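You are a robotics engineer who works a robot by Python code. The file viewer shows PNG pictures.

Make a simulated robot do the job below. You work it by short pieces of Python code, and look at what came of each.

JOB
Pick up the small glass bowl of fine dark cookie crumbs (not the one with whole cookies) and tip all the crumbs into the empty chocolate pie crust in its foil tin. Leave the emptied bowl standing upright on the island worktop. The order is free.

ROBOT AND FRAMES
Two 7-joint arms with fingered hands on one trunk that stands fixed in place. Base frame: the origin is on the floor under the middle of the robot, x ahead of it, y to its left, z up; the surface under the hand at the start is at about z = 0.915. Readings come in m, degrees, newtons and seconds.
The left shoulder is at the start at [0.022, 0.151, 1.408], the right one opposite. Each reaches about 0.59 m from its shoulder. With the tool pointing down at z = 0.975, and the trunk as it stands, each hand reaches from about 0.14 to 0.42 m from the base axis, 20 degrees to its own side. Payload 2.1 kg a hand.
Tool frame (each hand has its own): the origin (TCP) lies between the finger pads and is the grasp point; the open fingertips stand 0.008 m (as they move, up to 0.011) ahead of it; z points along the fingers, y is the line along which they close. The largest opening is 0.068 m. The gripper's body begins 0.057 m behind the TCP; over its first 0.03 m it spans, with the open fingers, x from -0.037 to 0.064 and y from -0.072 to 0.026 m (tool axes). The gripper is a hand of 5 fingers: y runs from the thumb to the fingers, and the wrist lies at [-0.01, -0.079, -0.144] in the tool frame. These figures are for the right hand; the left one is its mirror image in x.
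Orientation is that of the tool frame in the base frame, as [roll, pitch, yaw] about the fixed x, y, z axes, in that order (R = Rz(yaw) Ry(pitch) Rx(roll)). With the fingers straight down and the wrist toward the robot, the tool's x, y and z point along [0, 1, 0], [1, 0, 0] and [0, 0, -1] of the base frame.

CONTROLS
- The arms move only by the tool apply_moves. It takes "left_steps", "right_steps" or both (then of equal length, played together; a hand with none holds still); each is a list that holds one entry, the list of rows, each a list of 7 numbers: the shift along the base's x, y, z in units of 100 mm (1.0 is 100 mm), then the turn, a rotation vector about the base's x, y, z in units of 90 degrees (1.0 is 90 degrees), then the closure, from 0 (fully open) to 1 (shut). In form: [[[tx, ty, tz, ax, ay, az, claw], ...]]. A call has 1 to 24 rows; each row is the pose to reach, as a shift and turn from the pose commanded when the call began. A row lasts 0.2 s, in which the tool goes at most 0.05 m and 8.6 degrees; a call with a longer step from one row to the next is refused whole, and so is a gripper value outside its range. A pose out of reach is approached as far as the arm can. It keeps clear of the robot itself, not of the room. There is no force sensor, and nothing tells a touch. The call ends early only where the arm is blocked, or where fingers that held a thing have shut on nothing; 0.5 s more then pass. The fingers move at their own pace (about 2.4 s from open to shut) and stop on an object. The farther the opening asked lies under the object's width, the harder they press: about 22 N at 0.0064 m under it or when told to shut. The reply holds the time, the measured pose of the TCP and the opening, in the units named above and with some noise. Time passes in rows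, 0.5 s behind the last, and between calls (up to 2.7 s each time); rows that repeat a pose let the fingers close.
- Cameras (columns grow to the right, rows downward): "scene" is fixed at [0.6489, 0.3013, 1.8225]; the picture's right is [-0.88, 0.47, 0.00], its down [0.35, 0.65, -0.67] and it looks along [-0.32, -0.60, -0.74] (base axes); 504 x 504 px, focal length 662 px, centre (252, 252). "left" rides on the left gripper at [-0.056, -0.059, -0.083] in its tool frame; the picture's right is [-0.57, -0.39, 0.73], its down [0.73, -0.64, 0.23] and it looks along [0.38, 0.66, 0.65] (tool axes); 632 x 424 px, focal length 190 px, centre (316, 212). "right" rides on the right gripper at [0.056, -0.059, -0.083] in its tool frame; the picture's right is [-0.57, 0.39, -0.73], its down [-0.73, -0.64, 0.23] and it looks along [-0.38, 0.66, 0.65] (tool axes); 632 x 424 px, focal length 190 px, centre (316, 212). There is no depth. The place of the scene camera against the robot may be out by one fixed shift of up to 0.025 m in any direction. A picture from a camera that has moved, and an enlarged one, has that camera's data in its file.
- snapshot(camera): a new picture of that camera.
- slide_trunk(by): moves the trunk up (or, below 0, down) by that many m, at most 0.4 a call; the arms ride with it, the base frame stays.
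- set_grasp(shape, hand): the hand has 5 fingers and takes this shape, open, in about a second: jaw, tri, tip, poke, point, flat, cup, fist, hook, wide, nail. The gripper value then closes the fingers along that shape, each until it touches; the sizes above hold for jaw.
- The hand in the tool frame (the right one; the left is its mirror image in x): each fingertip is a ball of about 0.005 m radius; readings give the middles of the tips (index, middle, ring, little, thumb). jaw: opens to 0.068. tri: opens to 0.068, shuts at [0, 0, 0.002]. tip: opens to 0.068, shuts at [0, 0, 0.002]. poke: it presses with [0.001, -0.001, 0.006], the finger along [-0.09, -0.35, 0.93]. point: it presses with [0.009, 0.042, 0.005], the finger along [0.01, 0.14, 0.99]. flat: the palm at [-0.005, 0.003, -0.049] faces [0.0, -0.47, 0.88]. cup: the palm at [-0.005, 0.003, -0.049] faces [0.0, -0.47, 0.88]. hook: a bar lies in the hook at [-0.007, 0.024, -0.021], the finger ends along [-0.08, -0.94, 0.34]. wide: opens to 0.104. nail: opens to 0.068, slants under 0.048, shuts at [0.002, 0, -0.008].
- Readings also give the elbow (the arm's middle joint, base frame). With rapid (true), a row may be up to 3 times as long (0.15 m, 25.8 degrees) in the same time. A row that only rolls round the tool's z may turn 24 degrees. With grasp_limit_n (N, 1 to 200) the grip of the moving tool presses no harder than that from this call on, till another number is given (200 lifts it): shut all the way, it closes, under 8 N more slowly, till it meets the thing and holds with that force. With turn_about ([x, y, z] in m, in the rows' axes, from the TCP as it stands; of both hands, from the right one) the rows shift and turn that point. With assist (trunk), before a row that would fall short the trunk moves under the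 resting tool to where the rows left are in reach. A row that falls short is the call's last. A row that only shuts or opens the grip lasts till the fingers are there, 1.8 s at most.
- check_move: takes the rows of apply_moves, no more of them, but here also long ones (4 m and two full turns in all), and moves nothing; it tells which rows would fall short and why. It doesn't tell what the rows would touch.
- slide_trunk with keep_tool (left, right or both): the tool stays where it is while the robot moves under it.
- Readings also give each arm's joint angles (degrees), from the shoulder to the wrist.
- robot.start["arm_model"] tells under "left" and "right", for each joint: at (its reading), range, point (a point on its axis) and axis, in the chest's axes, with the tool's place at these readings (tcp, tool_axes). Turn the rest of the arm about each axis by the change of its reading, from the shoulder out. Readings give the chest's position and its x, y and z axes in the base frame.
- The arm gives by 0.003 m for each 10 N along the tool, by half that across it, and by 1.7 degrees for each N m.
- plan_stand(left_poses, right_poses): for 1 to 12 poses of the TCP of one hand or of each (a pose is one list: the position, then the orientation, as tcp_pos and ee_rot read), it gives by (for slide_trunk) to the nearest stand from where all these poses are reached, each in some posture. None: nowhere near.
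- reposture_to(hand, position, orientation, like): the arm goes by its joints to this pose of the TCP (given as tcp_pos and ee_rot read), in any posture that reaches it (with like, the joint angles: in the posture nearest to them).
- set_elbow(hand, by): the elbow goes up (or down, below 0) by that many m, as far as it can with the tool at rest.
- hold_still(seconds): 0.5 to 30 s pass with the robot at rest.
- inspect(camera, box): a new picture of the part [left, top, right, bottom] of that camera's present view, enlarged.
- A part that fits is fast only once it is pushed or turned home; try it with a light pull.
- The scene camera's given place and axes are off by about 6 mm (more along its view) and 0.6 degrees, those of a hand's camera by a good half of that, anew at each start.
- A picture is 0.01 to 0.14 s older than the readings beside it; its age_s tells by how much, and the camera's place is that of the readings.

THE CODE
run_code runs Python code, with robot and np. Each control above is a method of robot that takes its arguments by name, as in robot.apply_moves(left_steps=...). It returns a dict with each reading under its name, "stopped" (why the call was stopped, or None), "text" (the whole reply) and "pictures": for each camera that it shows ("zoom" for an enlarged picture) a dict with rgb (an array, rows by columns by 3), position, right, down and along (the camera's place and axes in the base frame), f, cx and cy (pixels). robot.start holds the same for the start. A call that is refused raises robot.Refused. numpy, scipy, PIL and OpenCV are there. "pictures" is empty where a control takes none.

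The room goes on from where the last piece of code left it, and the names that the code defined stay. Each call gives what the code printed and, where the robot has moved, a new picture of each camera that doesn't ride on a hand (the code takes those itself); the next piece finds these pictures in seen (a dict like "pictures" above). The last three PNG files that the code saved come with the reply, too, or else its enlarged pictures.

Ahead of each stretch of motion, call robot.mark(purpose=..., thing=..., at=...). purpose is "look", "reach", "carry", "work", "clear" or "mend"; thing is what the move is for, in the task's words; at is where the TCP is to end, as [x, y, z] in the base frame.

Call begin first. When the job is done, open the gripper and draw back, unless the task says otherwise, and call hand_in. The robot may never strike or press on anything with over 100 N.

Request:
begin()

```text
The code runs in /workdir/runs/start0.
time: 0.0
left_tcp_pos: [0.3465, 0.2322, 1.3292]
left_ee_rot: [-179.9, 0.0, 90.1]
left_grip_width: 0.0674
left_shape: jaw
left_fingertips: [[-0.0038, 0.0385, 0.0022], [0.0073, 0.0386, 0.0027], [0.0174, 0.0398, -0.0003], [0.0279, 0.0375, -0.0126], [-0.0002, -0.0393, 0.0007]]
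left_joint angles: [58.3, 65.6, -32.3, 115.6, 65.4, -91.5, 36.3]
left_elbow: [0.1213, 0.3452, 1.3703]
right_tcp_pos: [0.2805, -0.3253, 1.2157]
right_ee_rot: [-180.0, 0.2, 90.0]
right_grip_width: 0.0676
right_shape: jaw
right_fingertips: [[0.0037, 0.0382, 0.0017], [-0.0069, 0.0385, 0.0027], [-0.0183, 0.039, 0.0006], [-0.0281, 0.0368, -0.0116], [0.0006, -0.0389, 0.0008]]
right_joint angles: [-27.7, 62.8, 34.0, 118.8, 62.1, -67.4, 12.7]
right_elbow: [-0.0011, -0.3534, 1.3193]
trunk travel left (down, up): [-0.647, 0.257]
chest position: [0.0054, 0.0005, 1.4077]
chest axes: [[0.9999, 0.0, -0.0111], [0.0, 1.0, 0.0004], [0.0111, -0.0004, 0.9999]]
at 0 s; pictures: scene
```

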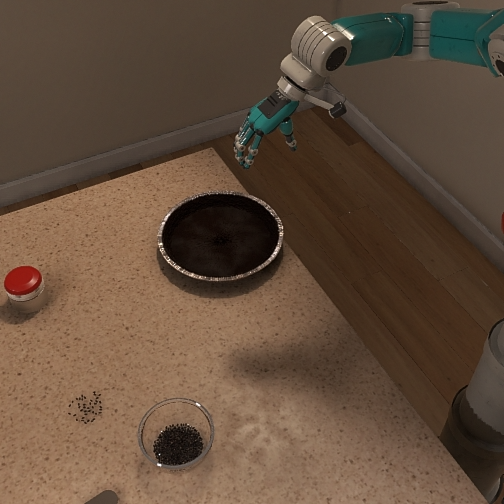

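```python
from PIL import Image
print(robot.start.keys())
print(robot.start["arm_model"])
p=robot.start["pictures"]["scene"]
print({k:v for k,v in p.items() if k!='rgb'})
L0=robot.snapshot(camera="left")["pictures"]["left"]
R0=robot.snapshot(camera="right")["pictures"]["right"]
for q in (L0,R0): print({k:v for k,v in q.items() if k!='rgb'})
Image.fromarray(L0['rgb']).resize((1264,848),Image.LANCZOS).save('L0.png')
Image.fromarray(R0['rgb']).resize((1264,848),Image.LANCZOS).save('R0.png')
Z=robot.inspect(camera="scene",box=[126,384,226,484])["pictures"]["zoom"]
print({k:v for k,v in Z.items() if k!='rgb'},Z['rgb'].shape)
Image.fromarray(Z['rgb']).save('Z.png')
```

```text
dict_keys(['stopped', 'text', 'time', 'left_tcp_pos', 'left_ee_rot', 'left_grip_width', 'left_shape', 'left_fingertips', 'left_joint angles', 'left_elbow', 'right_tcp_pos', 'right_ee_rot', 'right_grip_width', 'right_shape', 'right_fingertips', 'right_joint angles', 'right_elbow', 'trunk travel left (down, up)', 'chest position', 'chest axes', 'pictures', 'arm_model'])
{'left': {'at': [58.28, 65.6, -32.25, 115.58, 65.42, -91.52, 36.32], 'range': [[-66.0, 170.0], [-23.0, 147.0], [-147.0, 147.0], [2.0, 144.0], [-164.0, 164.0], [-115.0, 115.0], [-172.0, 172.0]], 'point': [[0.0164, 0.0922, 0.0002], [0.0164, 0.1514, 0.0002], [0.0395, 0.211, -0.014], [0.115, 0.3447, -0.0353], [0.1725, 0.3249, -0.002], [0.2576, 0.2438, 0.0684], [0.2913, 0.2438, 0.0249]], 'axis': [[0.0, -1.0, 0.0004], [0.5237, 0.0003, 0.8519], [-0.3519, -0.9106, 0.2166], [0.3767, -0.3496, -0.8578], [-0.6209, 0.5919, -0.5139], [-0.4685, -0.8059, -0.3621], [-0.6118, 0.0002, 0.791]], 'slides': [False, False, False, False, False, False, False], 'tcp': [0.3386, 0.2338, -0.0744], 'tool_axes': [[0.0, 1.0, -0.0003], [0.9999, 0.0, 0.0125], [0.0125, -0.0003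, -0.9999]]}, 'right': {'at': [-27.68, 62.76, 33.99, 118.79, 62.15, -67.36, 12.73], 'range': [[-66.0, 170.0], [-23.0, 147.0], [-147.0, 147.0], [2.0, 144.0], [-164.0, 164.0], [-115.0, 115.0], [-172.0, 172.0]], 'point': [[0.0164, -0.0912, 0.0003], [0.0164, -0.1503, 0.0003], [0.0026, -0.2086, -0.0263], [-0.0053, -0.351, -0.0868], [0.0629, -0.3608, -0.0793], [0.1928, -0.3328, -0.0456], [0.2265, -0.3329, -0.0891]], 'axis': [[0.0, -1.0, 0.0004], [-0.8867, 0.0002, 0.4624], [-0.2116, -0.8893, -0.4055], [-0.1549, -0.3791, 0.9123], [0.9476, 0.204, 0.2457], [0.1746, -0.9751, 0.1366], [0.6117, -0.0013, -0.7911]], 'slides': [False, False, False, False, False, False, False], 'tcp': [0.2738, -0.3231, -0.1884], 'tool_axes': [[-0.0002, 1.0, -0.0018], [0.9999, 0.0002, 0.0124], [0.0124, -0.0018, -0.9999]]}}
{'position': array([0.6489, 0.3013, 1.8225]), 'right': array([-0.8827,  0.4699,  0.    ]), 'down': array([ 0.347 ,  0.6519, -0.6743]), 'along': array([-0.3168, -0.5952, -0.7385]), 'f': 661.6, 'cx': 252.0, 'cy': 252.0, 'age_s': 0.097}
{'position': array([0.2887, 0.1769, 1.4091]), 'right': array([-0.3877, -0.566 , -0.7275]), 'down': array([-0.6405,  0.733 , -0.2288]), 'along': array([ 0.6629,  0.3772, -0.6467]), 'f': 190.5, 'cx': 316.0, 'cy': 212.0, 'age_s': 0.055}
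{'position': array([ 0.2208, -0.2695,  1.2972]), 'right': array([ 0.3879, -0.5655,  0.7278]), 'down': array([-0.6397, -0.7337, -0.2291]), 'along': array([ 0.6636, -0.3767, -0.6464]), 'f': 190.5, 'cx': 316.0, 'cy': 212.0, 'age_s': 0.035}
{'position': array([0.6489, 0.3013, 1.8225]), 'right': array([-0.8827,  0.4699,  0.    ]), 'down': array([ 0.347 ,  0.6519, -0.6743]), 'along': array([-0.3168, -0.5952, -0.7385]), 'f': 3334.7, 'cx': 635.0, 'cy': -665.3, 'age_s': 0.097} (504, 504, 3)
at 0 s; pictures: L0.png, R0.png, Z.png
```

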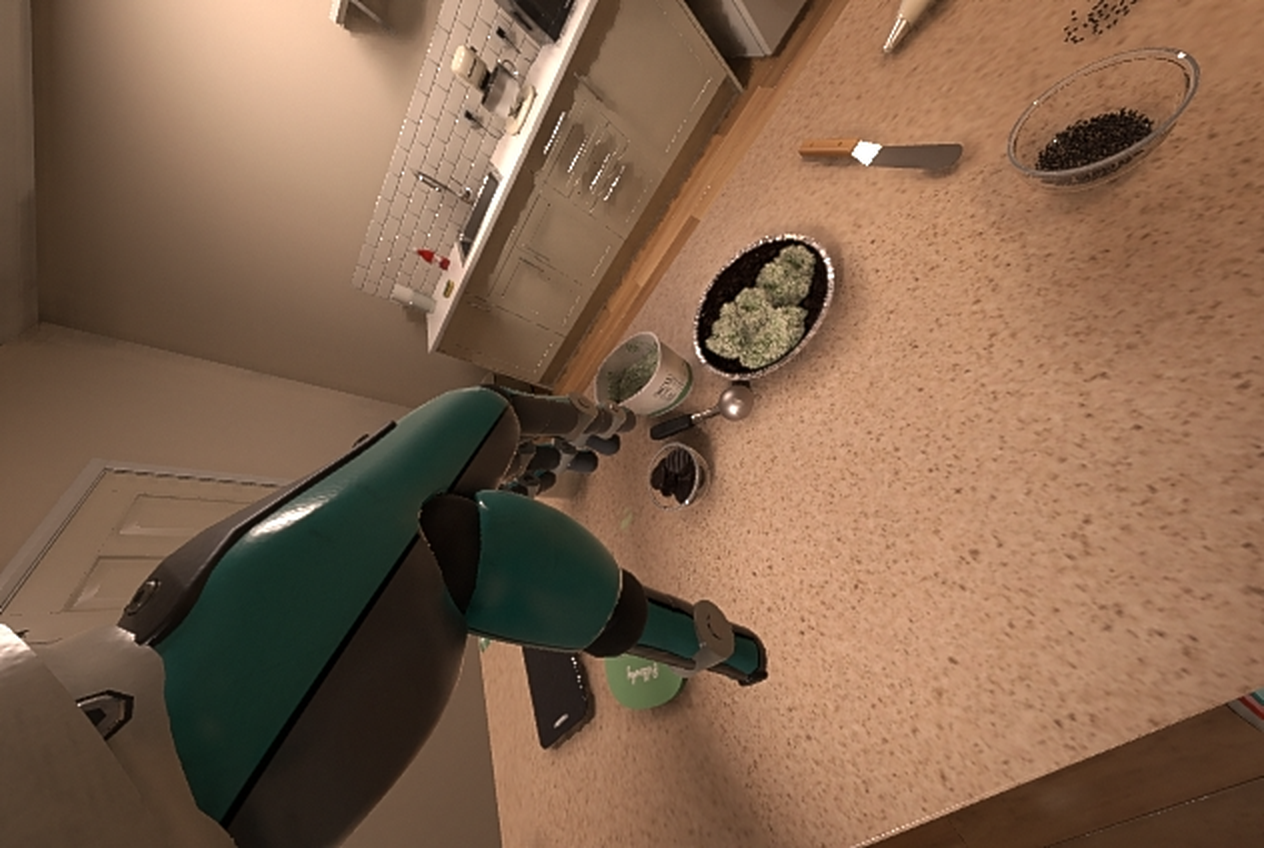

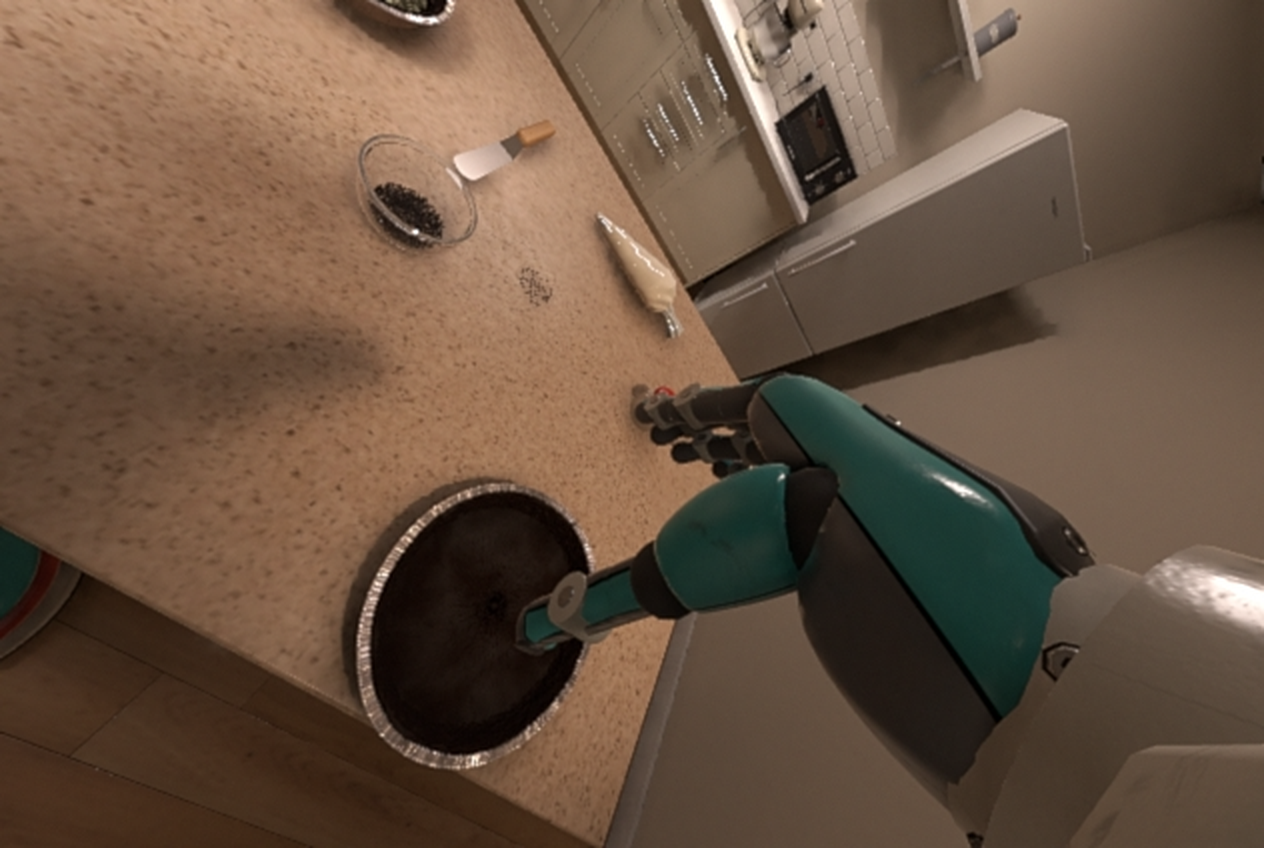

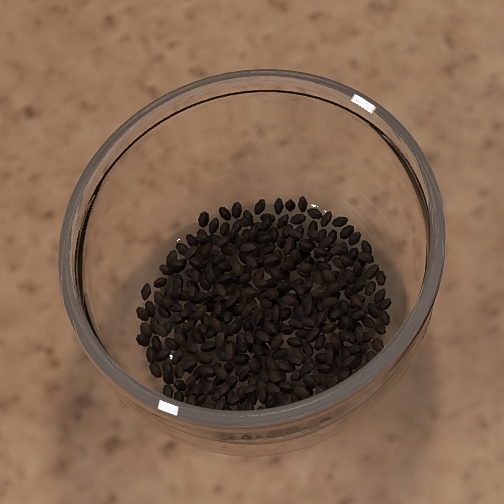

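```python
S0=p
ZL=robot.inspect(camera="left",box=[495,5,610,110])["pictures"]["zoom"]
ZR=robot.inspect(camera="right",box=[168,58,248,138])["pictures"]["zoom"]
ZC=robot.inspect(camera="scene",box=[146,165,296,315])["pictures"]["zoom"]
for n,q in (('ZL',ZL),('ZR',ZR),('ZC',ZC)):
    print(n,{k:v for k,v in q.items() if k!='rgb'},q['rgb'].shape)
    Image.fromarray(q['rgb']).save(n+'.png')
```

```text
ZL {'position': array([0.2887, 0.1769, 1.4091]), 'right': array([-0.3877, -0.566 , -0.7275]), 'down': array([-0.6405,  0.733 , -0.2288]), 'along': array([ 0.6629,  0.3772, -0.6467]), 'f': 769.1, 'cx': -639.0, 'cy': 835.9, 'age_s': 0.055} (424, 632, 3)
ZR {'position': array([ 0.2208, -0.2695,  1.2972]), 'right': array([ 0.3879, -0.5655,  0.7278]), 'down': array([-0.6397, -0.7337, -0.2291]), 'along': array([ 0.6636, -0.3767, -0.6464]), 'f': 1009.5, 'cx': 888.4, 'cy': 816.2, 'age_s': 0.035} (424, 632, 3)
ZC {'position': array([0.6489, 0.3013, 1.8225]), 'right': array([-0.8827,  0.4699,  0.    ]), 'down': array([ 0.347 ,  0.6519, -0.6743]), 'along': array([-0.3168, -0.5952, -0.7385]), 'f': 2223.1, 'cx': 356.2, 'cy': 292.3, 'age_s': 0.097} (504, 504, 3)
at 0 s; pictures: ZL.png, ZR.png, ZC.png
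```

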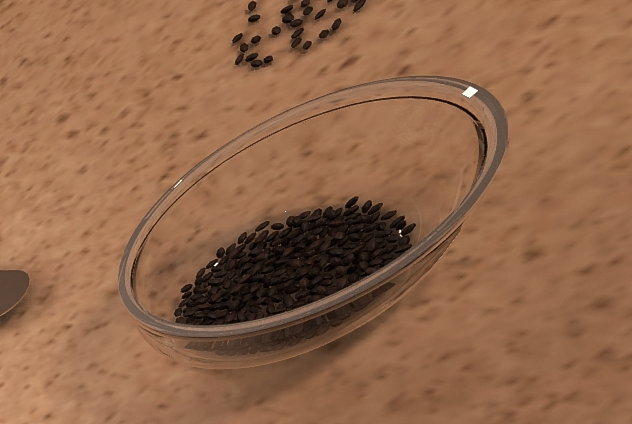

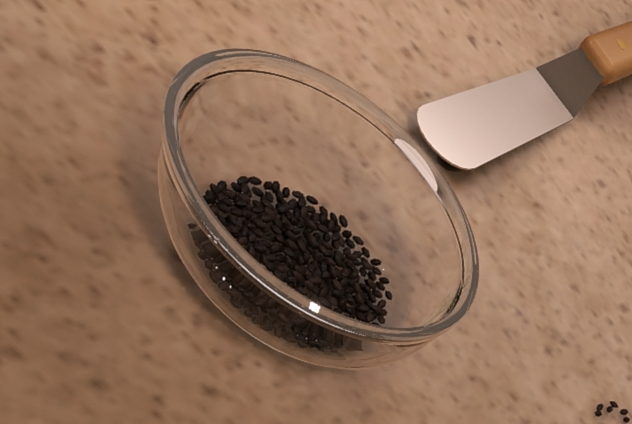

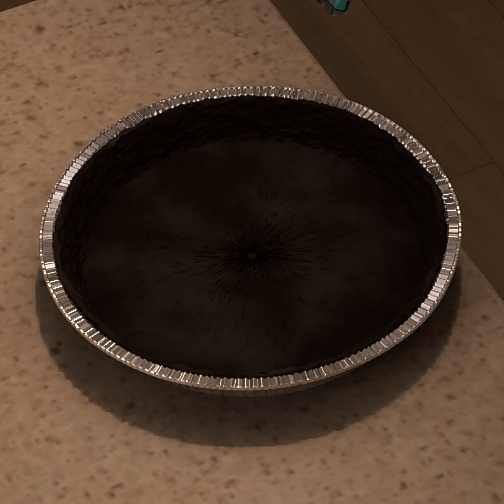

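```python
from scipy.optimize import least_squares
from scipy.spatial.transform import Rotation as Rot
def ray(c,u,v):
    d=c['along']+c['right']*(u-c['cx'])/c['f']+c['down']*(v-c['cy'])/c['f']
    return d/np.linalg.norm(d)
def onz(c,u,v,z):
    d=ray(c,u,v); return c['position']+d*(z-c['position'][2])/d[2]
def proj(c,P):
    d=np.atleast_2d(P)-c['position']; w=d@c['along']
    return np.c_[c['cx']+c['f']*(d@c['right'])/w, c['cy']+c['f']*(d@c['down'])/w]
def circ(c,pts,z):
    P=np.array([onz(c,u,v,z)[:2] for u,v in pts])
    r=least_squares(lambda x:np.linalg.norm(P-x[:2],axis=1)-x[2],[*P.mean(0),0.05])
    return r.x,np.std(r.fun)
bz=[(59,250),(255,69),(446,238),(250,426),(168,415),(367,95),(100,150),(420,340),(100,368)]
bl=[(118,285),(430,76),(508,135),(225,338),(178,182),(300,108),(400,273),(470,210)]
br=[(163,115),(230,49),(479,275),(400,341),(313,316),(205,224),(420,145),(330,77)]
cz=[(40,250),(255,86),(461,230),(240,390),(100,135),(400,126),(410,333),(100,349)]
cr=[(357/2,650/2),(490/2,482/2),(595/2,570/2),(450/2,769/2),(400/2,540/2),(540/2,725/2)]
for z in (0.94,0.95,0.96,0.97,0.98):
    print(z)
    for n,c,pp in (('S',Z,bz),('L',ZL,bl),('R',ZR,br),('cS',ZC,cz),('cR',R0,cr)):
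        x,s=circ(c,pp,z); print('  ',n,x.round(4),round(s,4))
for z in (0.915,0.92,0.93):
    print(z, onz(Z,263,315,z),onz(ZL,295,275,z),onz(ZR,290,260,z), onz(ZC,251,256,z), onz(R0,493/2,604/2,z))
    print('  spill',onz(S0,86,407,z),onz(R0,536/2,286/2,z))
```

```text
0.94
   S [ 0.5323 -0.15    0.0558] 0.0006
   L [ 0.5378 -0.1374  0.0563] 0.0006
   R [ 0.554  -0.1194  0.0573] 0.0004
   cS [ 0.2991 -0.4796  0.1163] 0.0004
   cR [ 0.3022 -0.4623  0.1157] 0.0011
0.95
   S [ 0.5336 -0.1449  0.0552] 0.0006
   L [ 0.5325 -0.1307  0.0551] 0.0006
   R [ 0.5447 -0.1236  0.0557] 0.0004
   cS [ 0.3031 -0.4708  0.115 ] 0.0004
   cR [ 0.2999 -0.4569  0.1125] 0.0011
0.96
   S [ 0.5349 -0.1398  0.0545] 0.0006
   L [ 0.5272 -0.124   0.0539] 0.0006
   R [ 0.5353 -0.1278  0.0541] 0.0004
   cS [ 0.3071 -0.4619  0.1136] 0.0004
   cR [ 0.2977 -0.4515  0.1092] 0.001
0.97
   S [ 0.5362 -0.1347  0.0539] 0.0006
   L [ 0.5219 -0.1173  0.0527] 0.0006
   R [ 0.526  -0.132   0.0525] 0.0004
   cS [ 0.311  -0.4531  0.1123] 0.0003
   cR [ 0.2954 -0.4461  0.106 ] 0.001
0.98
   S [ 0.5376 -0.1296  0.0533] 0.0006
   L [ 0.5166 -0.1106  0.0515] 0.0005
   R [ 0.5167 -0.1362  0.0509] 0.0004
   cS [ 0.315  -0.4442  0.111 ] 0.0003
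   cR [ 0.2931 -0.4407  0.1028] 0.001
0.915 [ 0.53620538 -0.1404551   0.915     ] [ 0.5276057  -0.12924964  0.915     ] [ 0.53653892 -0.12380218  0.915     ] [ 0.2987491  -0.48219345  0.915     ] [ 0.30317082 -0.46319982  0.915     ]
  spill [ 0.63469833 -0.26596501  0.915     ] [ 0.62897921 -0.25335951  0.915     ]
0.92 [ 0.53682629 -0.13802119  0.92      ] [ 0.52518812 -0.12615158  0.92      ] [ 0.53240837 -0.12570822  0.92      ] [ 0.30067831 -0.47787668  0.92      ] [ 0.30209323 -0.46066581  0.92      ]
  spill [ 0.63477658 -0.26283958  0.92      ] [ 0.62363935 -0.25357066  0.92      ]
0.93 [ 0.5380681  -0.13315337  0.93      ] [ 0.52035295 -0.11995548  0.93      ] [ 0.52414728 -0.12952031  0.93      ] [ 0.30453672 -0.46924315  0.93      ] [ 0.29993805 -0.45559778  0.93      ]
  spill [ 0.63493307 -0.25658873  0.93      ] [ 0.61295962 -0.25399296  0.93      ]
at 0 s; pictures: none, as the robot has not moved
```

```python
ZH=robot.inspect(camera="scene",box=[222,82,312,172])["pictures"]["zoom"]
ZH2=robot.inspect(camera="scene",box=[215,0,395,180])["pictures"]["zoom"]
ZH3=robot.inspect(camera="right",box=[240,170,480,340])["pictures"]["zoom"]
for n,q in (('ZH',ZH),('ZH2',ZH2),('ZH3',ZH3)):
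    im=Image.fromarray(q['rgb']); im.resize((im.width*2,im.height*2),Image.LANCZOS).save(n+'.png')
```

```text
at 0 s; pictures: ZH.png, ZH2.png, ZH3.png
```

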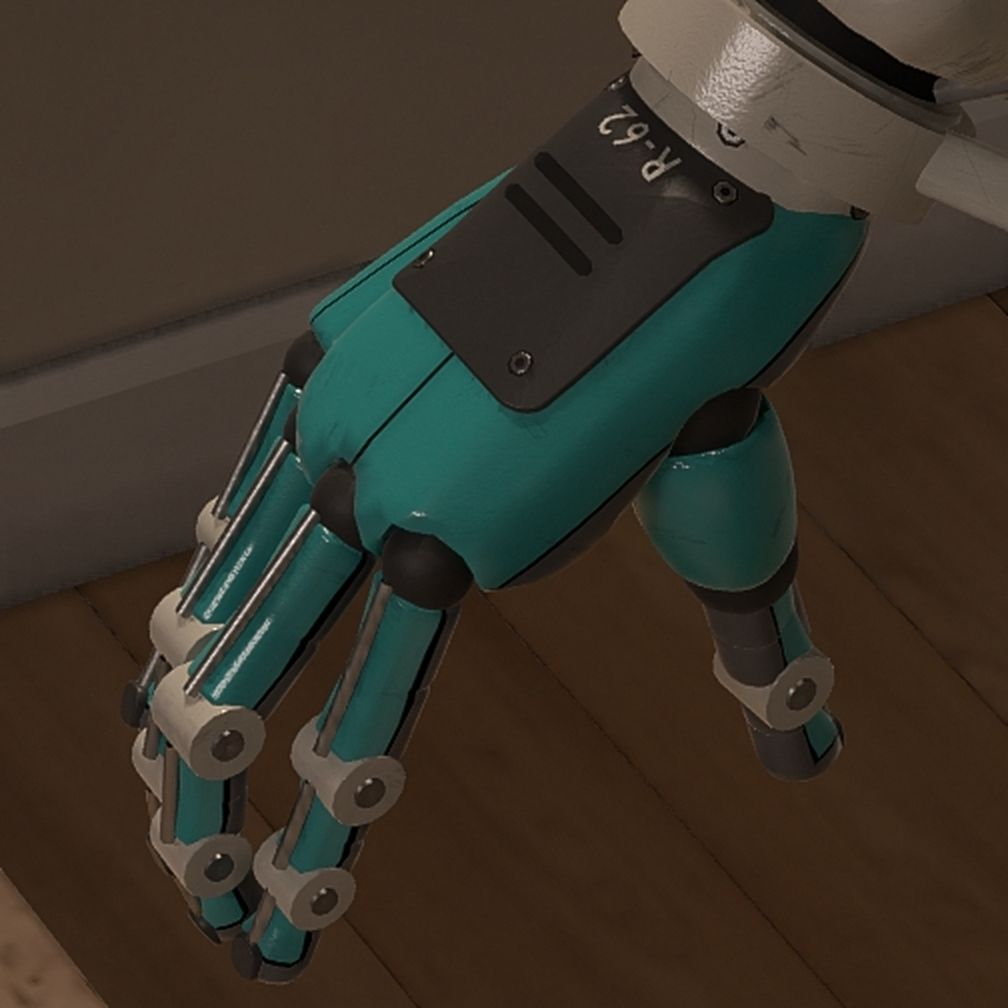

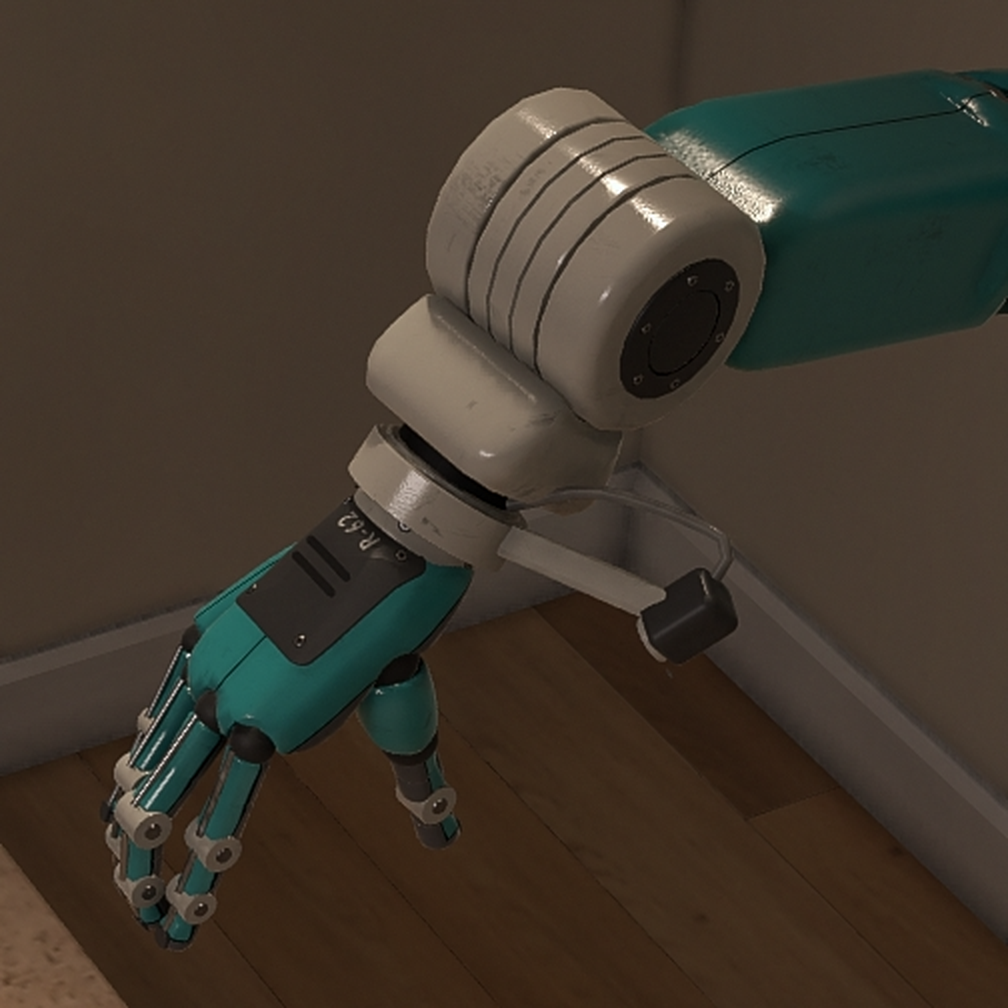

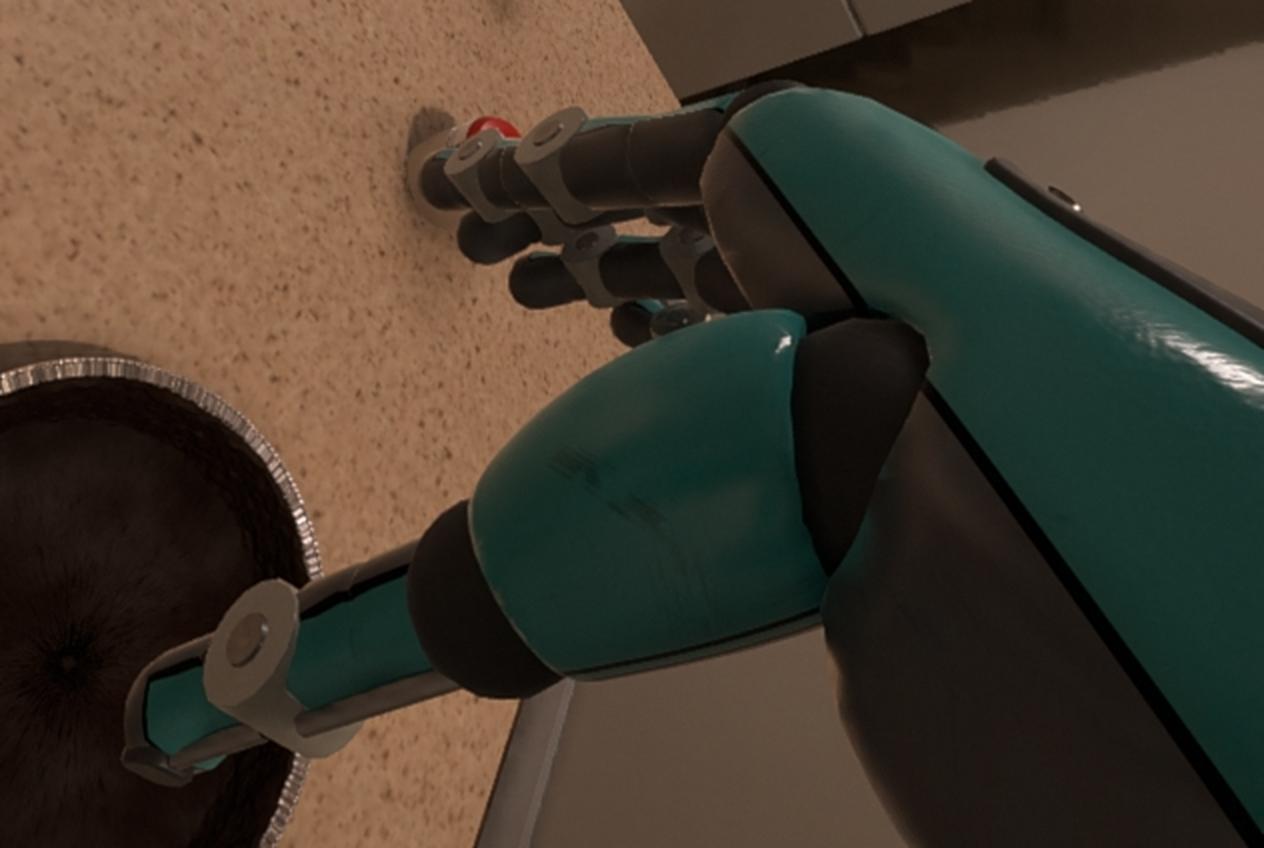

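```python
st=robot.start
def RR(e): return Rot.from_euler('xyz',e,degrees=True).as_matrix()
P0=np.array(st['right_tcp_pos']); M0=RR(st['right_ee_rot'])
def tri(obs):
    A=np.zeros((3,3));b=np.zeros(3)
    for c,u,v in obs:
        d=ray(c,u,v);N=np.eye(3)-np.outer(d,d);A+=N;b+=N@c['position']
    X=np.linalg.solve(A,b)
    return X,[np.linalg.norm(np.cross(X-c['position'],ray(c,u,v))) for c,u,v in obs]
tips=np.array(st['right_fingertips'])@M0.T+P0
print(proj(ZH,tips)*2); print(proj(ZH3,tips)*2)
# scene shift from the tips
def shifted(c,s): d=dict(c); d['position']=c['position']+s; return d
r=least_squares(lambda s:np.r_[(proj(shifted(ZH,s),tips[[0,4]])*2-np.array([[278,945],[797,742]])).ravel(),s*100],[0,0,0.])
print(r.x,r.fun); ZHs=shifted(ZH,r.x)
for n,a,b in (('idx tip',(278,945),(450,180)),('idx dip',(305,885),(485,180)),('idx pip',(348,770),(565,168)),('idx mcp',(428,565),(770,150)),('th tip',(797,742),(180,715)),('th ip',(775,675),(280,670)),('th mcp',(735,560),(500,590)),('th base',(715,420),(850,470))):
    X,e=tri([(ZHs,a[0]/2,a[1]/2),(ZH3,b[0]/2,b[1]/2)]); print(n,((X-P0)@M0).round(4),np.round(e,4))
# bowl profile: max radius at each height inside the silhouettes
silR=[(158,170),(163,215),(180,258),(210,300),(250,334),(300,360),(350,369),(400,360)]
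silL=[(140,335),(165,356),(220,369),(280,361),(340,337),(400,298),(440,258)]
silS=[(255,457),(190,447),(330,436),(400,378),(130,410)]
for n,c,rim,sil in (('R',ZR,br,silR),('L',ZL,bl,silL),('S',Z,bz,silS)):
    x,_=circ(c,rim,0.965); print(n,x.round(4))
    print([ (z,round(min(np.linalg.norm(onz(c,u,v,z)[:2]-x[:2]) for u,v in sil),4)) for z in (0.96,0.955,0.95,0.945,0.94,0.935,0.93,0.925,0.92,0.915)])
# inner rim
print(circ(Z,[(74,250),(430,238),(250,410),(170,401),(360,111)],0.965))
print(circ(Z,[(136,320),(390,305),(280,197),(200,213),(360,232),(150,365),(165,255)],0.927))
```

```text
[[ 326.09565069 1019.86609492]
 [ 284.43259942  977.45274178]
 [ 238.8678678   913.6444119 ]
 [ 217.63895823  789.0106809 ]
 [ 845.69011921  814.53304446]]
[[459.83395201 172.98540276]
 [494.15506192 226.02971407]
 [545.51742911 274.6471144 ]
 [642.49503813 316.18774899]
 [189.50358396 708.00123234]]
[-0.001014    0.01095247 -0.00438447] [-0.13237766 -0.15096729  0.14380191  0.16766736 -0.10139969  1.09524677
 -0.43844739]
idx tip [0.0031 0.0376 0.0031] [0.0005 0.0005]
idx dip [ 0.0033  0.0339 -0.0053] [0.0006 0.0006]
idx pip [ 0.0043  0.0282 -0.0216] [0.001 0.001]
idx mcp [ 0.0052  0.018  -0.0496] [0.0011 0.0011]
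th tip [ 0.0001 -0.0394  0.0017] [0.0004 0.0004]
th ip [ 0.0015 -0.0349 -0.0113] [0.0008 0.0008]
th mcp [ 0.0023 -0.0272 -0.0328] [0.0007 0.0007]
th base [ 0.0063 -0.0206 -0.0596] [0.0001 0.0001]
R [ 0.5307 -0.1299  0.0533]
[(0.96, np.float64(0.0556)), (0.955, np.float64(0.0534)), (0.95, np.float64(0.0516)), (0.945, np.float64(0.0501)), (0.94, np.float64(0.0487)), (0.935, np.float64(0.0472)), (0.93, np.float64(0.0453)), (0.925, np.float64(0.0425)), (0.92, np.float64(0.0388)), (0.915, np.float64(0.0348))]
L [ 0.5246 -0.1206  0.0533]
[(0.96, np.float64(0.0544)), (0.955, np.float64(0.0526)), (0.95, np.float64(0.051)), (0.945, np.float64(0.0496)), (0.94, np.float64(0.0479)), (0.935, np.float64(0.0465)), (0.93, np.float64(0.0446)), (0.925, np.float64(0.0418)), (0.92, np.float64(0.0385)), (0.915, np.float64(0.0351))]
S [ 0.5356 -0.1373  0.0542]
[(0.96, np.float64(0.056)), (0.955, np.float64(0.0546)), (0.95, np.float64(0.0529)), (0.945, np.float64(0.0512)), (0.94, np.float64(0.0495)), (0.935, np.float64(0.0479)), (0.93, np.float64(0.0459)), (0.925, np.float64(0.0437)), (0.92, np.float64(0.0415)), (0.915, np.float64(0.0393))]
(array([ 0.53639927, -0.13746168,  0.04950474]), np.float64(0.0002925097236428527))
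(array([ 0.53669763, -0.13591862,  0.03581662]), np.float64(0.000741374894098861))
at 0 s; pictures: none, as the robot has not moved
```

```python
BC=np.array([0.529,-0.126,0.965]); BR=0.0535
CC=np.array([0.299,-0.460,0.947])
ez=np.array([0,0,1.])
def grasp(phi,al,be,depth=0.019,rad=0.048,BC=BC):
    phi,al,be=np.radians([phi,al,be])
    er=np.array([np.cos(phi),np.sin(phi),0]); et=np.cross(ez,er)
    y=np.cos(al)*er-np.sin(al)*ez; z0=-np.sin(al)*er-np.cos(al)*ez
    z=np.cos(be)*z0+np.sin(be)*et; x=np.cross(y,z)
    return BC+er*rad-ez*depth,np.c_[x,y,z]
def eul(M): return Rot.from_matrix(M).as_euler('xyz',degrees=True)
W=np.array([-0.01,-0.079,-0.144])
for phi in (-70,-90,-110):
  for be in (30,45,55):
    P,M=grasp(phi,15,be)
    r=robot.plan_stand(right_poses=[[*map(float,P),*map(float,eul(M))]])
    print(phi,be,(P+M@W).round(3),r['text'])
```

```text
-70 30 [ 0.454 -0.156  1.082] by: None
-70 45 [ 0.425 -0.16   1.058] by: -0.4
-70 55 [ 0.41  -0.16   1.038] by: -0.4
-90 30 [ 0.448 -0.129  1.082] by: None
-90 45 [ 0.42  -0.122  1.058] by: -0.4
-90 55 [ 0.405 -0.117  1.038] by: -0.4
-110 30 [ 0.452 -0.101  1.082] by: None
-110 45 [ 0.428 -0.085  1.058] by: -0.4
-110 55 [ 0.416 -0.075  1.038] by: -0.4
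at 0 s; pictures: scene
```

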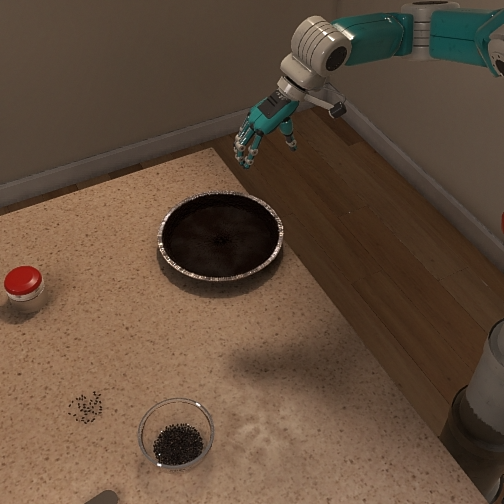

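```python
P,M=grasp(-90,15,45)
for wz in (1.06,1.2):
  for wx in (0.2,0.25,0.3,0.33,0.36,0.38,0.40,0.41,0.42,0.43,0.44,0.45):
    Pq=np.array([wx,-0.15,wz])-M@W
    r=robot.plan_stand(right_poses=[[*map(float,Pq),*map(float,eul(M))]])
    print(wz,wx,r['text'])
def row(Pa,Ma,Pb,Mb,g):
    return [*map(float,(Pb-Pa)*10),*map(float,Rot.from_matrix(Mb@Ma.T).as_rotvec(degrees=True)/90),float(g)]
r=robot.check_move(right_steps=[[row(P0,M0,P,M,0.5)]]); print(r['text'])
```

```text
1.06 0.2 by: -0.1
1.06 0.25 by: -0.1
1.06 0.3 by: -0.2
1.06 0.33 by: -0.2
1.06 0.36 by: -0.3
1.06 0.38 by: -0.4
1.06 0.4 by: -0.4
1.06 0.41 by: -0.4
1.06 0.42 by: -0.4
1.06 0.43 by: -0.4
1.06 0.44 by: -0.4
1.06 0.45 by: None
1.2 0.2 by: 0.0
1.2 0.25 by: 0.0
1.2 0.3 by: -0.1
1.2 0.33 by: -0.1
1.2 0.36 by: -0.2
1.2 0.38 by: -0.2
1.2 0.4 by: -0.2
1.2 0.41 by: -0.2
1.2 0.42 by: -0.2
1.2 0.43 by: -0.2
1.2 0.44 by: None
1.2 0.45 by: None
right hand would fall short: row 1 (row 1: the arm is stretched; short by 0.111 m and 29.0 degrees; the last pose is in reach with the trunk moved by -0.3 m; with assist the robot looks for a place from which the rows are in reach)
right fingertips at the last pose, as now bent (base frame): [[0.531, -0.209, 0.938], [0.524, -0.208, 0.929], [0.514, -0.207, 0.924], [0.499, -0.205, 0.926], [0.528, -0.134, 0.956]]
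at 0 s; pictures: scene
```

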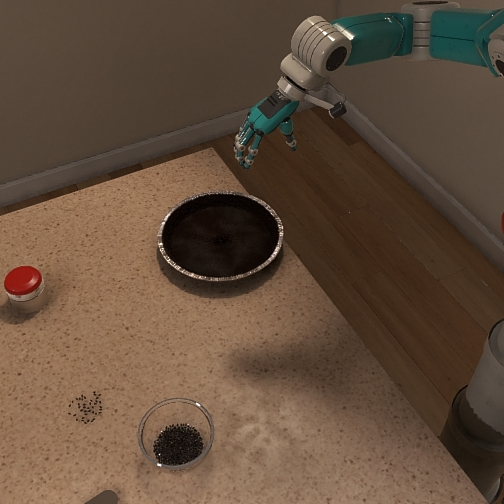

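```python
print('edge',onz(R0,0,530/2,0.915),onz(R0,600/2,845/2,0.915),onz(R0,675/2,620/2,0.915),onz(L0,860/2,846/2,0.915),onz(L0,1260/2,688/2,0.915))
print('lid',onz(L0,645/2,680/2,0.92),'pie2',onz(L0,765/2,305/2,0.95),'cookies',onz(L0,678/2,476/2,0.95),'spat',onz(L0,960/2,155/2,0.917))
AM=st['arm_model']['right']
at=np.array(AM['at']);pts=np.array(AM['point']);axs=np.array(AM['axis']);axs/=np.linalg.norm(axs,axis=1)[:,None];rng=np.array(AM['range'])
tcp=np.array(AM['tcp']);TA=np.array(AM['tool_axes']).T
CH=np.array(st['chest position']);CA=np.array(st['chest axes']).T
def fk(q,ch):
    R=np.eye(3);t=np.zeros(3);J=[]
    for i in range(7):
        J.append(R@pts[i]+t)
        Ri=Rot.from_rotvec(axs[i]*np.radians(q[i]-at[i])).as_matrix()
        t=R@(pts[i]-Ri@pts[i])+t;R=R@Ri
    return CA@(R@tcp+t)+ch,CA@R@TA,np.array(J)@CA.T+ch
def ik(P,M,q0,ch):
    def f(q):
        p_,m_,_=fk(q,ch); return np.r_[(p_-P)*1000,Rot.from_matrix(m_@M.T).as_rotvec(degrees=True)*3,(q-q0)*0.02]
    r=least_squares(f,np.clip(q0,rng[:,0]+1,rng[:,1]-1),bounds=(rng[:,0],rng[:,1])); return r.x,np.linalg.norm(r.fun[:6])
def interp(Pa,Ma,Pb,Mb,s):
    return Pa+(Pb-Pa)*s, Rot.from_rotvec(Rot.from_matrix(Mb@Ma.T).as_rotvec()*s).as_matrix()@Ma
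def Rz(a): return Rot.from_euler('z',a,degrees=True).as_matrix()
def u(a): return np.array([np.cos(np.radians(a)),np.sin(np.radians(a)),0])
PHI=-88
PG,MG=grasp(PHI,15,48,depth=0.020)
DEL=50; dA0=PHI+90+DEL
lip_t=MG.T@(BC+BR*u(dA0)-PG)
def pourpose(lip,dA,th):
    Rw=Rot.from_rotvec(np.cross(ez,u(dA))*np.radians(th)).as_matrix()@Rz(dA-dA0)
    M=Rw@MG; return lip-M@lip_t,M
CAM=np.array([0.056,-0.059,-0.083])
for dz in (-0.28,):
  for dA in (30,42):
    print('dz',dz,'dA',dA)
    q=at.copy()
    for s in np.linspace(0,1,8):
        q,e=ik(*interp(P0,M0,PG+ez*(0.07-dz),MG,s),q,CH)
    ch=CH+ez*dz
    def show(n,P,M):
        global q
        q,e=ik(P,M,q,ch);J=fk(q,ch)[2];print(n,q.round(0),round(e,1),'tcp',P.round(3),'el',J[3].round(3),'wr',J[5].round(3),'cam',(P+M@CAM).round(3))
    show('g',PG,MG); show('lift',PG+ez*0.07,MG)
    Pc,Mc=pourpose(np.r_[CC[:2],1.035]-0.02*u(dA),dA,0)
    for s in (0.33,0.66,1): show('c',*interp(PG+ez*0.07,MG,Pc,Mc,s))
    for th,z in ((20,1.01),(40,0.99),(60,0.975),(80,0.97),(100,0.97),(115,0.975),(130,0.99)):
        show(th,*pourpose(np.r_[CC[:2],z]-0.02*u(dA),dA,th))
```

```text
edge [ 0.1893415  -0.19829464  0.915     ] [ 0.19062772 -0.72301449  0.915     ] [ 0.4327637  -0.72781716  0.915     ] [0.18564762 0.49152053 0.915     ] [0.18517654 0.16510965 0.915     ]
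lid [0.41867659 0.68090246 0.92      ] pie2 [0.69155715 0.14959171 0.95      ] cookies [0.60565767 0.4220529  0.95      ] spat [ 0.63464346 -0.1009666   0.917     ]
dz -0.28 dA 30
g [ 57.   5. -21.  50. -15. -71. 125.] 0.0 tcp [ 0.531 -0.174  0.945] el [ 0.217 -0.16   1.027] wr [ 0.415 -0.124  1.051] cam [ 0.505 -0.143  1.054]
lift [ 64.   5. -19.  56. -13. -82. 119.] 0.0 tcp [ 0.531 -0.174  1.015] el [ 0.228 -0.162  1.052] wr [ 0.415 -0.124  1.121] cam [ 0.505 -0.143  1.124]
c [  39.   25.   -1.  100.   -5. -100.  108.] 0.0 tcp [ 0.428 -0.295  1.015] el [ 0.166 -0.241  0.989] wr [ 0.32  -0.232  1.121] cam [ 0.407 -0.261  1.124]
c [ 20.  34.  31. 111.   6. -99.  93.] 0.0 tcp [ 0.325 -0.417  1.015] el [ 0.1   -0.283  0.972] wr [ 0.226 -0.34   1.121] cam [ 0.308 -0.38   1.124]
c [ 11.  43.  62.  95.  15. -90.  73.] 0.0 tcp [ 0.219 -0.542  1.015] el [ 0.061 -0.316  0.989] wr [ 0.131 -0.453  1.121] cam [ 0.207 -0.504  1.124]
20 [  7.  48.  52.  97.   6. -93.  72.] 0.0 tcp [ 0.218 -0.543  1.022] el [ 0.052 -0.327  1.001] wr [ 0.162 -0.434  1.133] cam [ 0.238 -0.486  1.122]
40 [  6.  56.  37.  96.  -2. -97.  73.] 0.0 tcp [ 0.226 -0.538  1.033] el [ 0.052 -0.339  1.019] wr [ 0.203 -0.411  1.135] cam [ 0.273 -0.465  1.111]
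60 [  14.   61.   16.   93.  -11. -102.   70.] 0.0 tcp [ 0.243 -0.528  1.043] el [ 0.068 -0.345  1.038] wr [ 0.248 -0.385  1.124] cam [ 0.309 -0.445  1.09 ]
80 [  30.   59.   -6.   86.  -27. -103.   60.] 0.0 tcp [ 0.266 -0.514  1.055] el [ 0.101 -0.336  1.041] wr [ 0.292 -0.36   1.105] cam [ 0.341 -0.426  1.066]
100 [  41.   53.  -22.   75.  -41. -101.   50.] 0.0 tcp [ 0.294 -0.499  1.062] el [ 0.13  -0.319  1.038] wr [ 0.328 -0.339  1.075] cam [ 0.366 -0.412  1.035]
115 [ 46.  49. -31.  66. -50. -98.  45.] 0.0 tcp [ 0.314 -0.487  1.065] el [ 0.147 -0.306  1.037] wr [ 0.349 -0.327  1.049] cam [ 0.377 -0.405  1.011]
130 [ 50.  46. -38.  58. -57. -94.  39.] 0.0 tcp [ 0.334 -0.475  1.072] el [ 0.16  -0.295  1.038] wr [ 0.362 -0.319  1.028] cam [ 0.382 -0.403  0.995]
dz -0.28 dA 42
g [ 57.   5. -21.  50. -15. -71. 125.] 0.0 tcp [ 0.531 -0.174  0.945] el [ 0.217 -0.16   1.027] wr [ 0.415 -0.124  1.051] cam [ 0.505 -0.143  1.054]
lift [ 64.   5. -19.  56. -13. -82. 119.] 0.0 tcp [ 0.531 -0.174  1.015] el [ 0.228 -0.162  1.052] wr [ 0.415 -0.124  1.121] cam [ 0.505 -0.143  1.124]
c [ 40.  26.  -1.  98.  -1. -96. 105.] 0.0 tcp [ 0.434 -0.3    1.015] el [ 0.165 -0.247  0.992] wr [ 0.322 -0.244  1.121] cam [ 0.411 -0.268  1.124]
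c [ 21.  37.  33. 104.  14. -94.  86.] 0.0 tcp [ 0.337 -0.427  1.015] el [ 0.101 -0.292  0.98 ] wr [ 0.228 -0.364  1.121] cam [ 0.316 -0.393  1.124]
c [ 15.  50.  61.  79.  25. -84.  60.] 0.0 tcp [ 0.238 -0.557  1.015] el [ 0.065 -0.331  1.011] wr [ 0.133 -0.488  1.121] cam [ 0.218 -0.522  1.124]
20 [ 10.  52.  52.  86.  16. -84.  60.] 0.0 tcp [ 0.237 -0.558  1.022] el [ 0.057 -0.335  1.014] wr [ 0.16  -0.463  1.133] cam [ 0.244 -0.498  1.122]
40 [  7.  56.  40.  91.   5. -85.  62.] 0.0 tcp [ 0.244 -0.551  1.033] el [ 0.053 -0.34   1.022] wr [ 0.195 -0.432  1.135] cam [ 0.275 -0.471  1.111]
60 [  9.  61.  24.  93.  -6. -89.  64.] 0.0 tcp [ 0.258 -0.538  1.043] el [ 0.059 -0.345  1.034] wr [ 0.234 -0.397  1.124] cam [ 0.306 -0.443  1.09 ]
80 [ 20.  61.   3.  92. -20. -93.  58.] 0.0 tcp [ 0.278 -0.52   1.055] el [ 0.08  -0.342  1.038] wr [ 0.271 -0.363  1.105] cam [ 0.333 -0.418  1.066]
100 [ 30.  57. -14.  87. -36. -94.  50.] 0.0 tcp [ 0.302 -0.499  1.062] el [ 0.104 -0.33   1.032] wr [ 0.302 -0.335  1.075] cam [ 0.354 -0.399  1.035]
115 [ 35.  54. -24.  81. -47. -92.  44.] 0.0 tcp [ 0.32  -0.483  1.065] el [ 0.118 -0.32   1.028] wr [ 0.32  -0.319  1.049] cam [ 0.364 -0.39   1.011]
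130 [ 38.  52. -31.  76. -55. -90.  38.] 0.0 tcp [ 0.337 -0.468  1.072] el [ 0.128 -0.313  1.026] wr [ 0.331 -0.309  1.028] cam [ 0.368 -0.387  0.995]
at 0 s; pictures: none, as the robot has not moved
```

```python
def ease(n,a=0.25):
    t=(np.arange(n)+0.5)/n; v=np.minimum(1,np.minimum(t,1-t)/a); return np.cumsum(v)/v.sum()
def rows_of(poses,Pa,Ma): return [row(Pa,Ma,P,M,g) for P,M,g in poses]
def steps(poses,Pa,Ma):
    o=[]
    for P,M,g in poses:
        o.append((np.linalg.norm(P-Pa),np.degrees(Rot.from_matrix(M@Ma.T).magnitude())));Pa,Ma=P,M
    return np.max(o,axis=0).round(3)
DZ=-0.27
PRE=PG+np.array([-0.02,0,0.055])
poses=[(*interp(P0,M0,PRE-ez*DZ,MG,s),0.45*s) for s in ease(18)]
print(steps(poses,P0,M0))
rows=rows_of(poses,P0,M0)
c=robot.check_move(right_steps=[rows]); print(c['text'])
if 'would fall short' not in c['text']:
    robot.mark(purpose="reach",thing="small glass bowl of cookie crumbs",at=[float(v) for v in PG])
    r=robot.apply_moves(right_steps=[rows]); print(r['text'])
    R1=robot.snapshot(camera="right")["pictures"]["right"]
    Image.fromarray(R1['rgb']).resize((1264,848),Image.LANCZOS).save('R1.png')
```

```text
[0.021 7.69 ]
every row is in reach
right fingertips at the last pose, as now bent (base frame): [[0.514, -0.209, 1.262], [0.508, -0.208, 1.253], [0.498, -0.207, 1.247], [0.482, -0.206, 1.248], [0.508, -0.134, 1.28]]
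time: 4.8
left_tcp_pos: [0.3469, 0.2347, 1.3291]
left_ee_rot: [-179.9, 0.0, 90.1]
left_grip_width: 0.0674
left_shape: jaw
left_fingertips: [[-0.0038, 0.0385, 0.0022], [0.0073, 0.0386, 0.0027], [0.0174, 0.0398, -0.0003], [0.0279, 0.0375, -0.0126], [-0.0002, -0.0393, 0.0007]]
left_joint angles: [58.2, 65.9, -32.1, 116.0, 65.7, -91.7, 36.5]
left_elbow: [0.1187, 0.3453, 1.3714]
right_tcp_pos: [0.508, -0.1723, 1.2686]
right_ee_rot: [-158.5, -46.0, -13.8]
right_grip_width: 0.0374
right_shape: jaw
right_fingertips: [[0.004, 0.0232, 0.0031], [-0.007, 0.0243, 0.0029], [-0.0174, 0.024, 0.0001], [-0.0278, 0.0252, -0.008], [-0.0001, -0.0241, 0.0022]]
right_joint angles: [53.6, 9.5, -21.7, 73.0, -11.0, -88.1, 121.0]
right_elbow: [0.2083, -0.1769, 1.2935]
right joints allow a turn about the tool's z of: [60.0, -190.0]
trunk travel left (down, up): [-0.647, 0.257]
chest position: [0.0073, 0.0018, 1.4081]
chest axes: [[0.9999, 0.0, -0.0126], [0.0, 1.0, -0.001], [0.0126, 0.001, 0.9999]]
at 5 s; pictures: scene, R1.png
```

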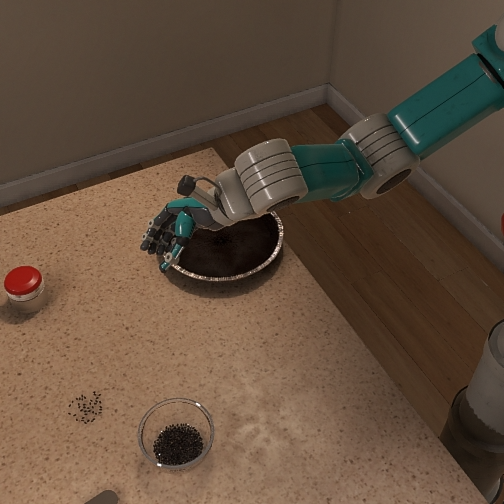

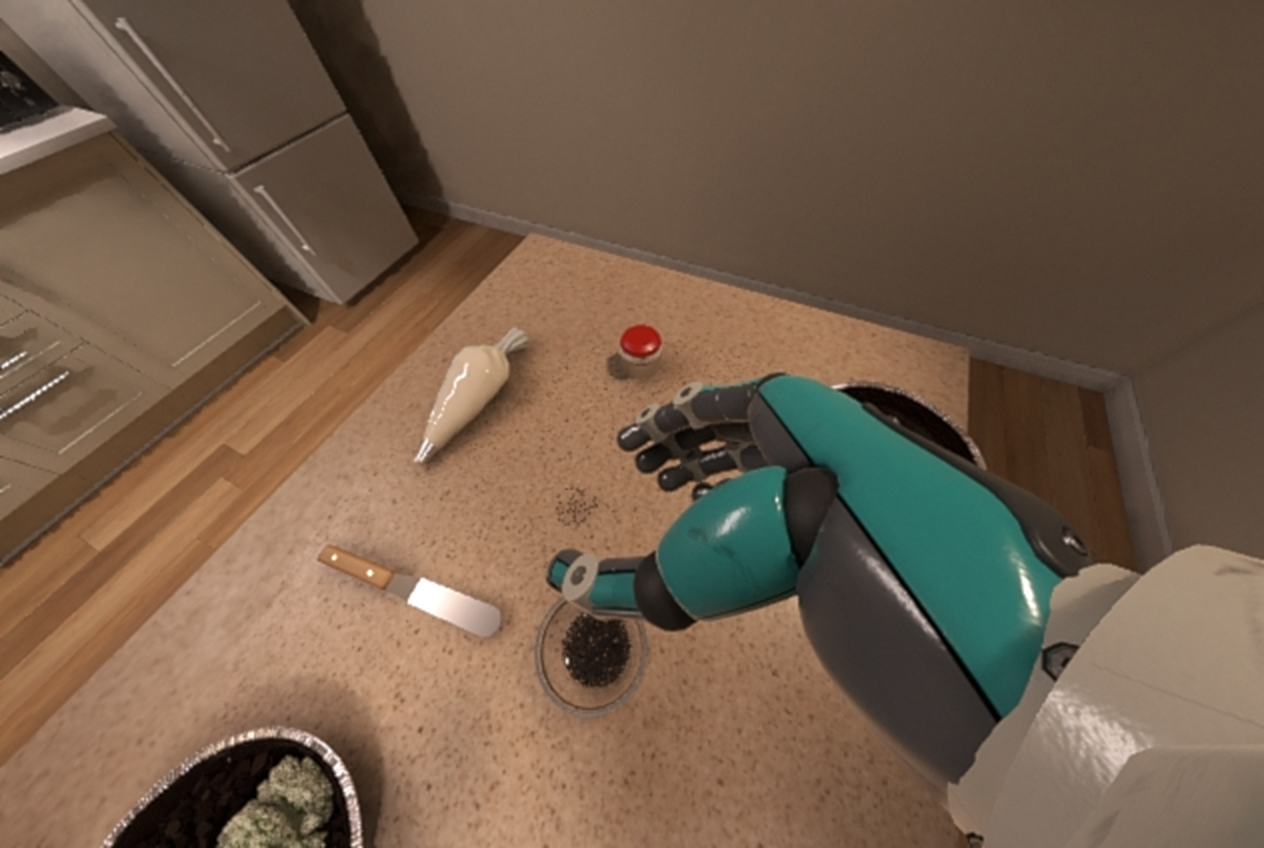

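```python
ZR1=robot.inspect(camera="right",box=[240,230,350,370])["pictures"]["zoom"]
print(circ(R1,[(535/2,655/2),(590/2,717/2),(649/2,655/2),(550/2,696/2),(632/2,697/2)],0.965))
r=robot.slide_trunk(by=DZ); print(r['text'])
R2=robot.snapshot(camera="right")["pictures"]["right"]
Z2=robot.inspect(camera="scene",box=[116,330,276,490])["pictures"]["zoom"]
def save(q,n,k=2):
    im=Image.fromarray(q['rgb']); im.resize((im.width*k,im.height*k),Image.LANCZOS).save(n+'.png')
save(ZR1,'ZR1');save(R2,'R2');save(Z2,'Z2')
```

```text
(array([ 0.5324774 , -0.12514533,  0.05385404]), np.float64(0.0004274348156479014))
time: 8.6
left_tcp_pos: [0.3455, 0.2337, 1.0597]
left_ee_rot: [-180.0, 0.0, 90.1]
left_grip_width: 0.0674
left_shape: jaw
left_fingertips: [[-0.0038, 0.0385, 0.0022], [0.0073, 0.0386, 0.0027], [0.0174, 0.0398, -0.0003], [0.0279, 0.0375, -0.0126], [-0.0002, -0.0393, 0.0007]]
left_joint angles: [54.4, 64.9, -21.8, 120.5, 65.2, -96.2, 36.7]
left_elbow: [0.1284, 0.3467, 1.0895]
right_tcp_pos: [0.507, -0.1721, 1.0002]
right_ee_rot: [-158.5, -46.0, -13.8]
right_grip_width: 0.0374
right_shape: jaw
right_fingertips: [[0.004, 0.0232, 0.0031], [-0.007, 0.0243, 0.0029], [-0.0174, 0.024, 0.0001], [-0.0278, 0.0252, -0.008], [-0.0001, -0.0241, 0.0022]]
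right_joint angles: [51.0, -7.0, 1.9, 80.4, -32.3, -84.8, 102.3]
right_elbow: [0.2137, -0.126, 1.0077]
trunk travel left (down, up): [-0.377, 0.527]
chest position: [0.0208, 0.0014, 1.1364]
chest axes: [[0.9971, -0.0001, -0.0764], [0.0, 1.0, -0.0013], [0.0764, 0.0013, 0.9971]]
at 9 s; pictures: scene, ZR1.png, R2.png, Z2.png
```

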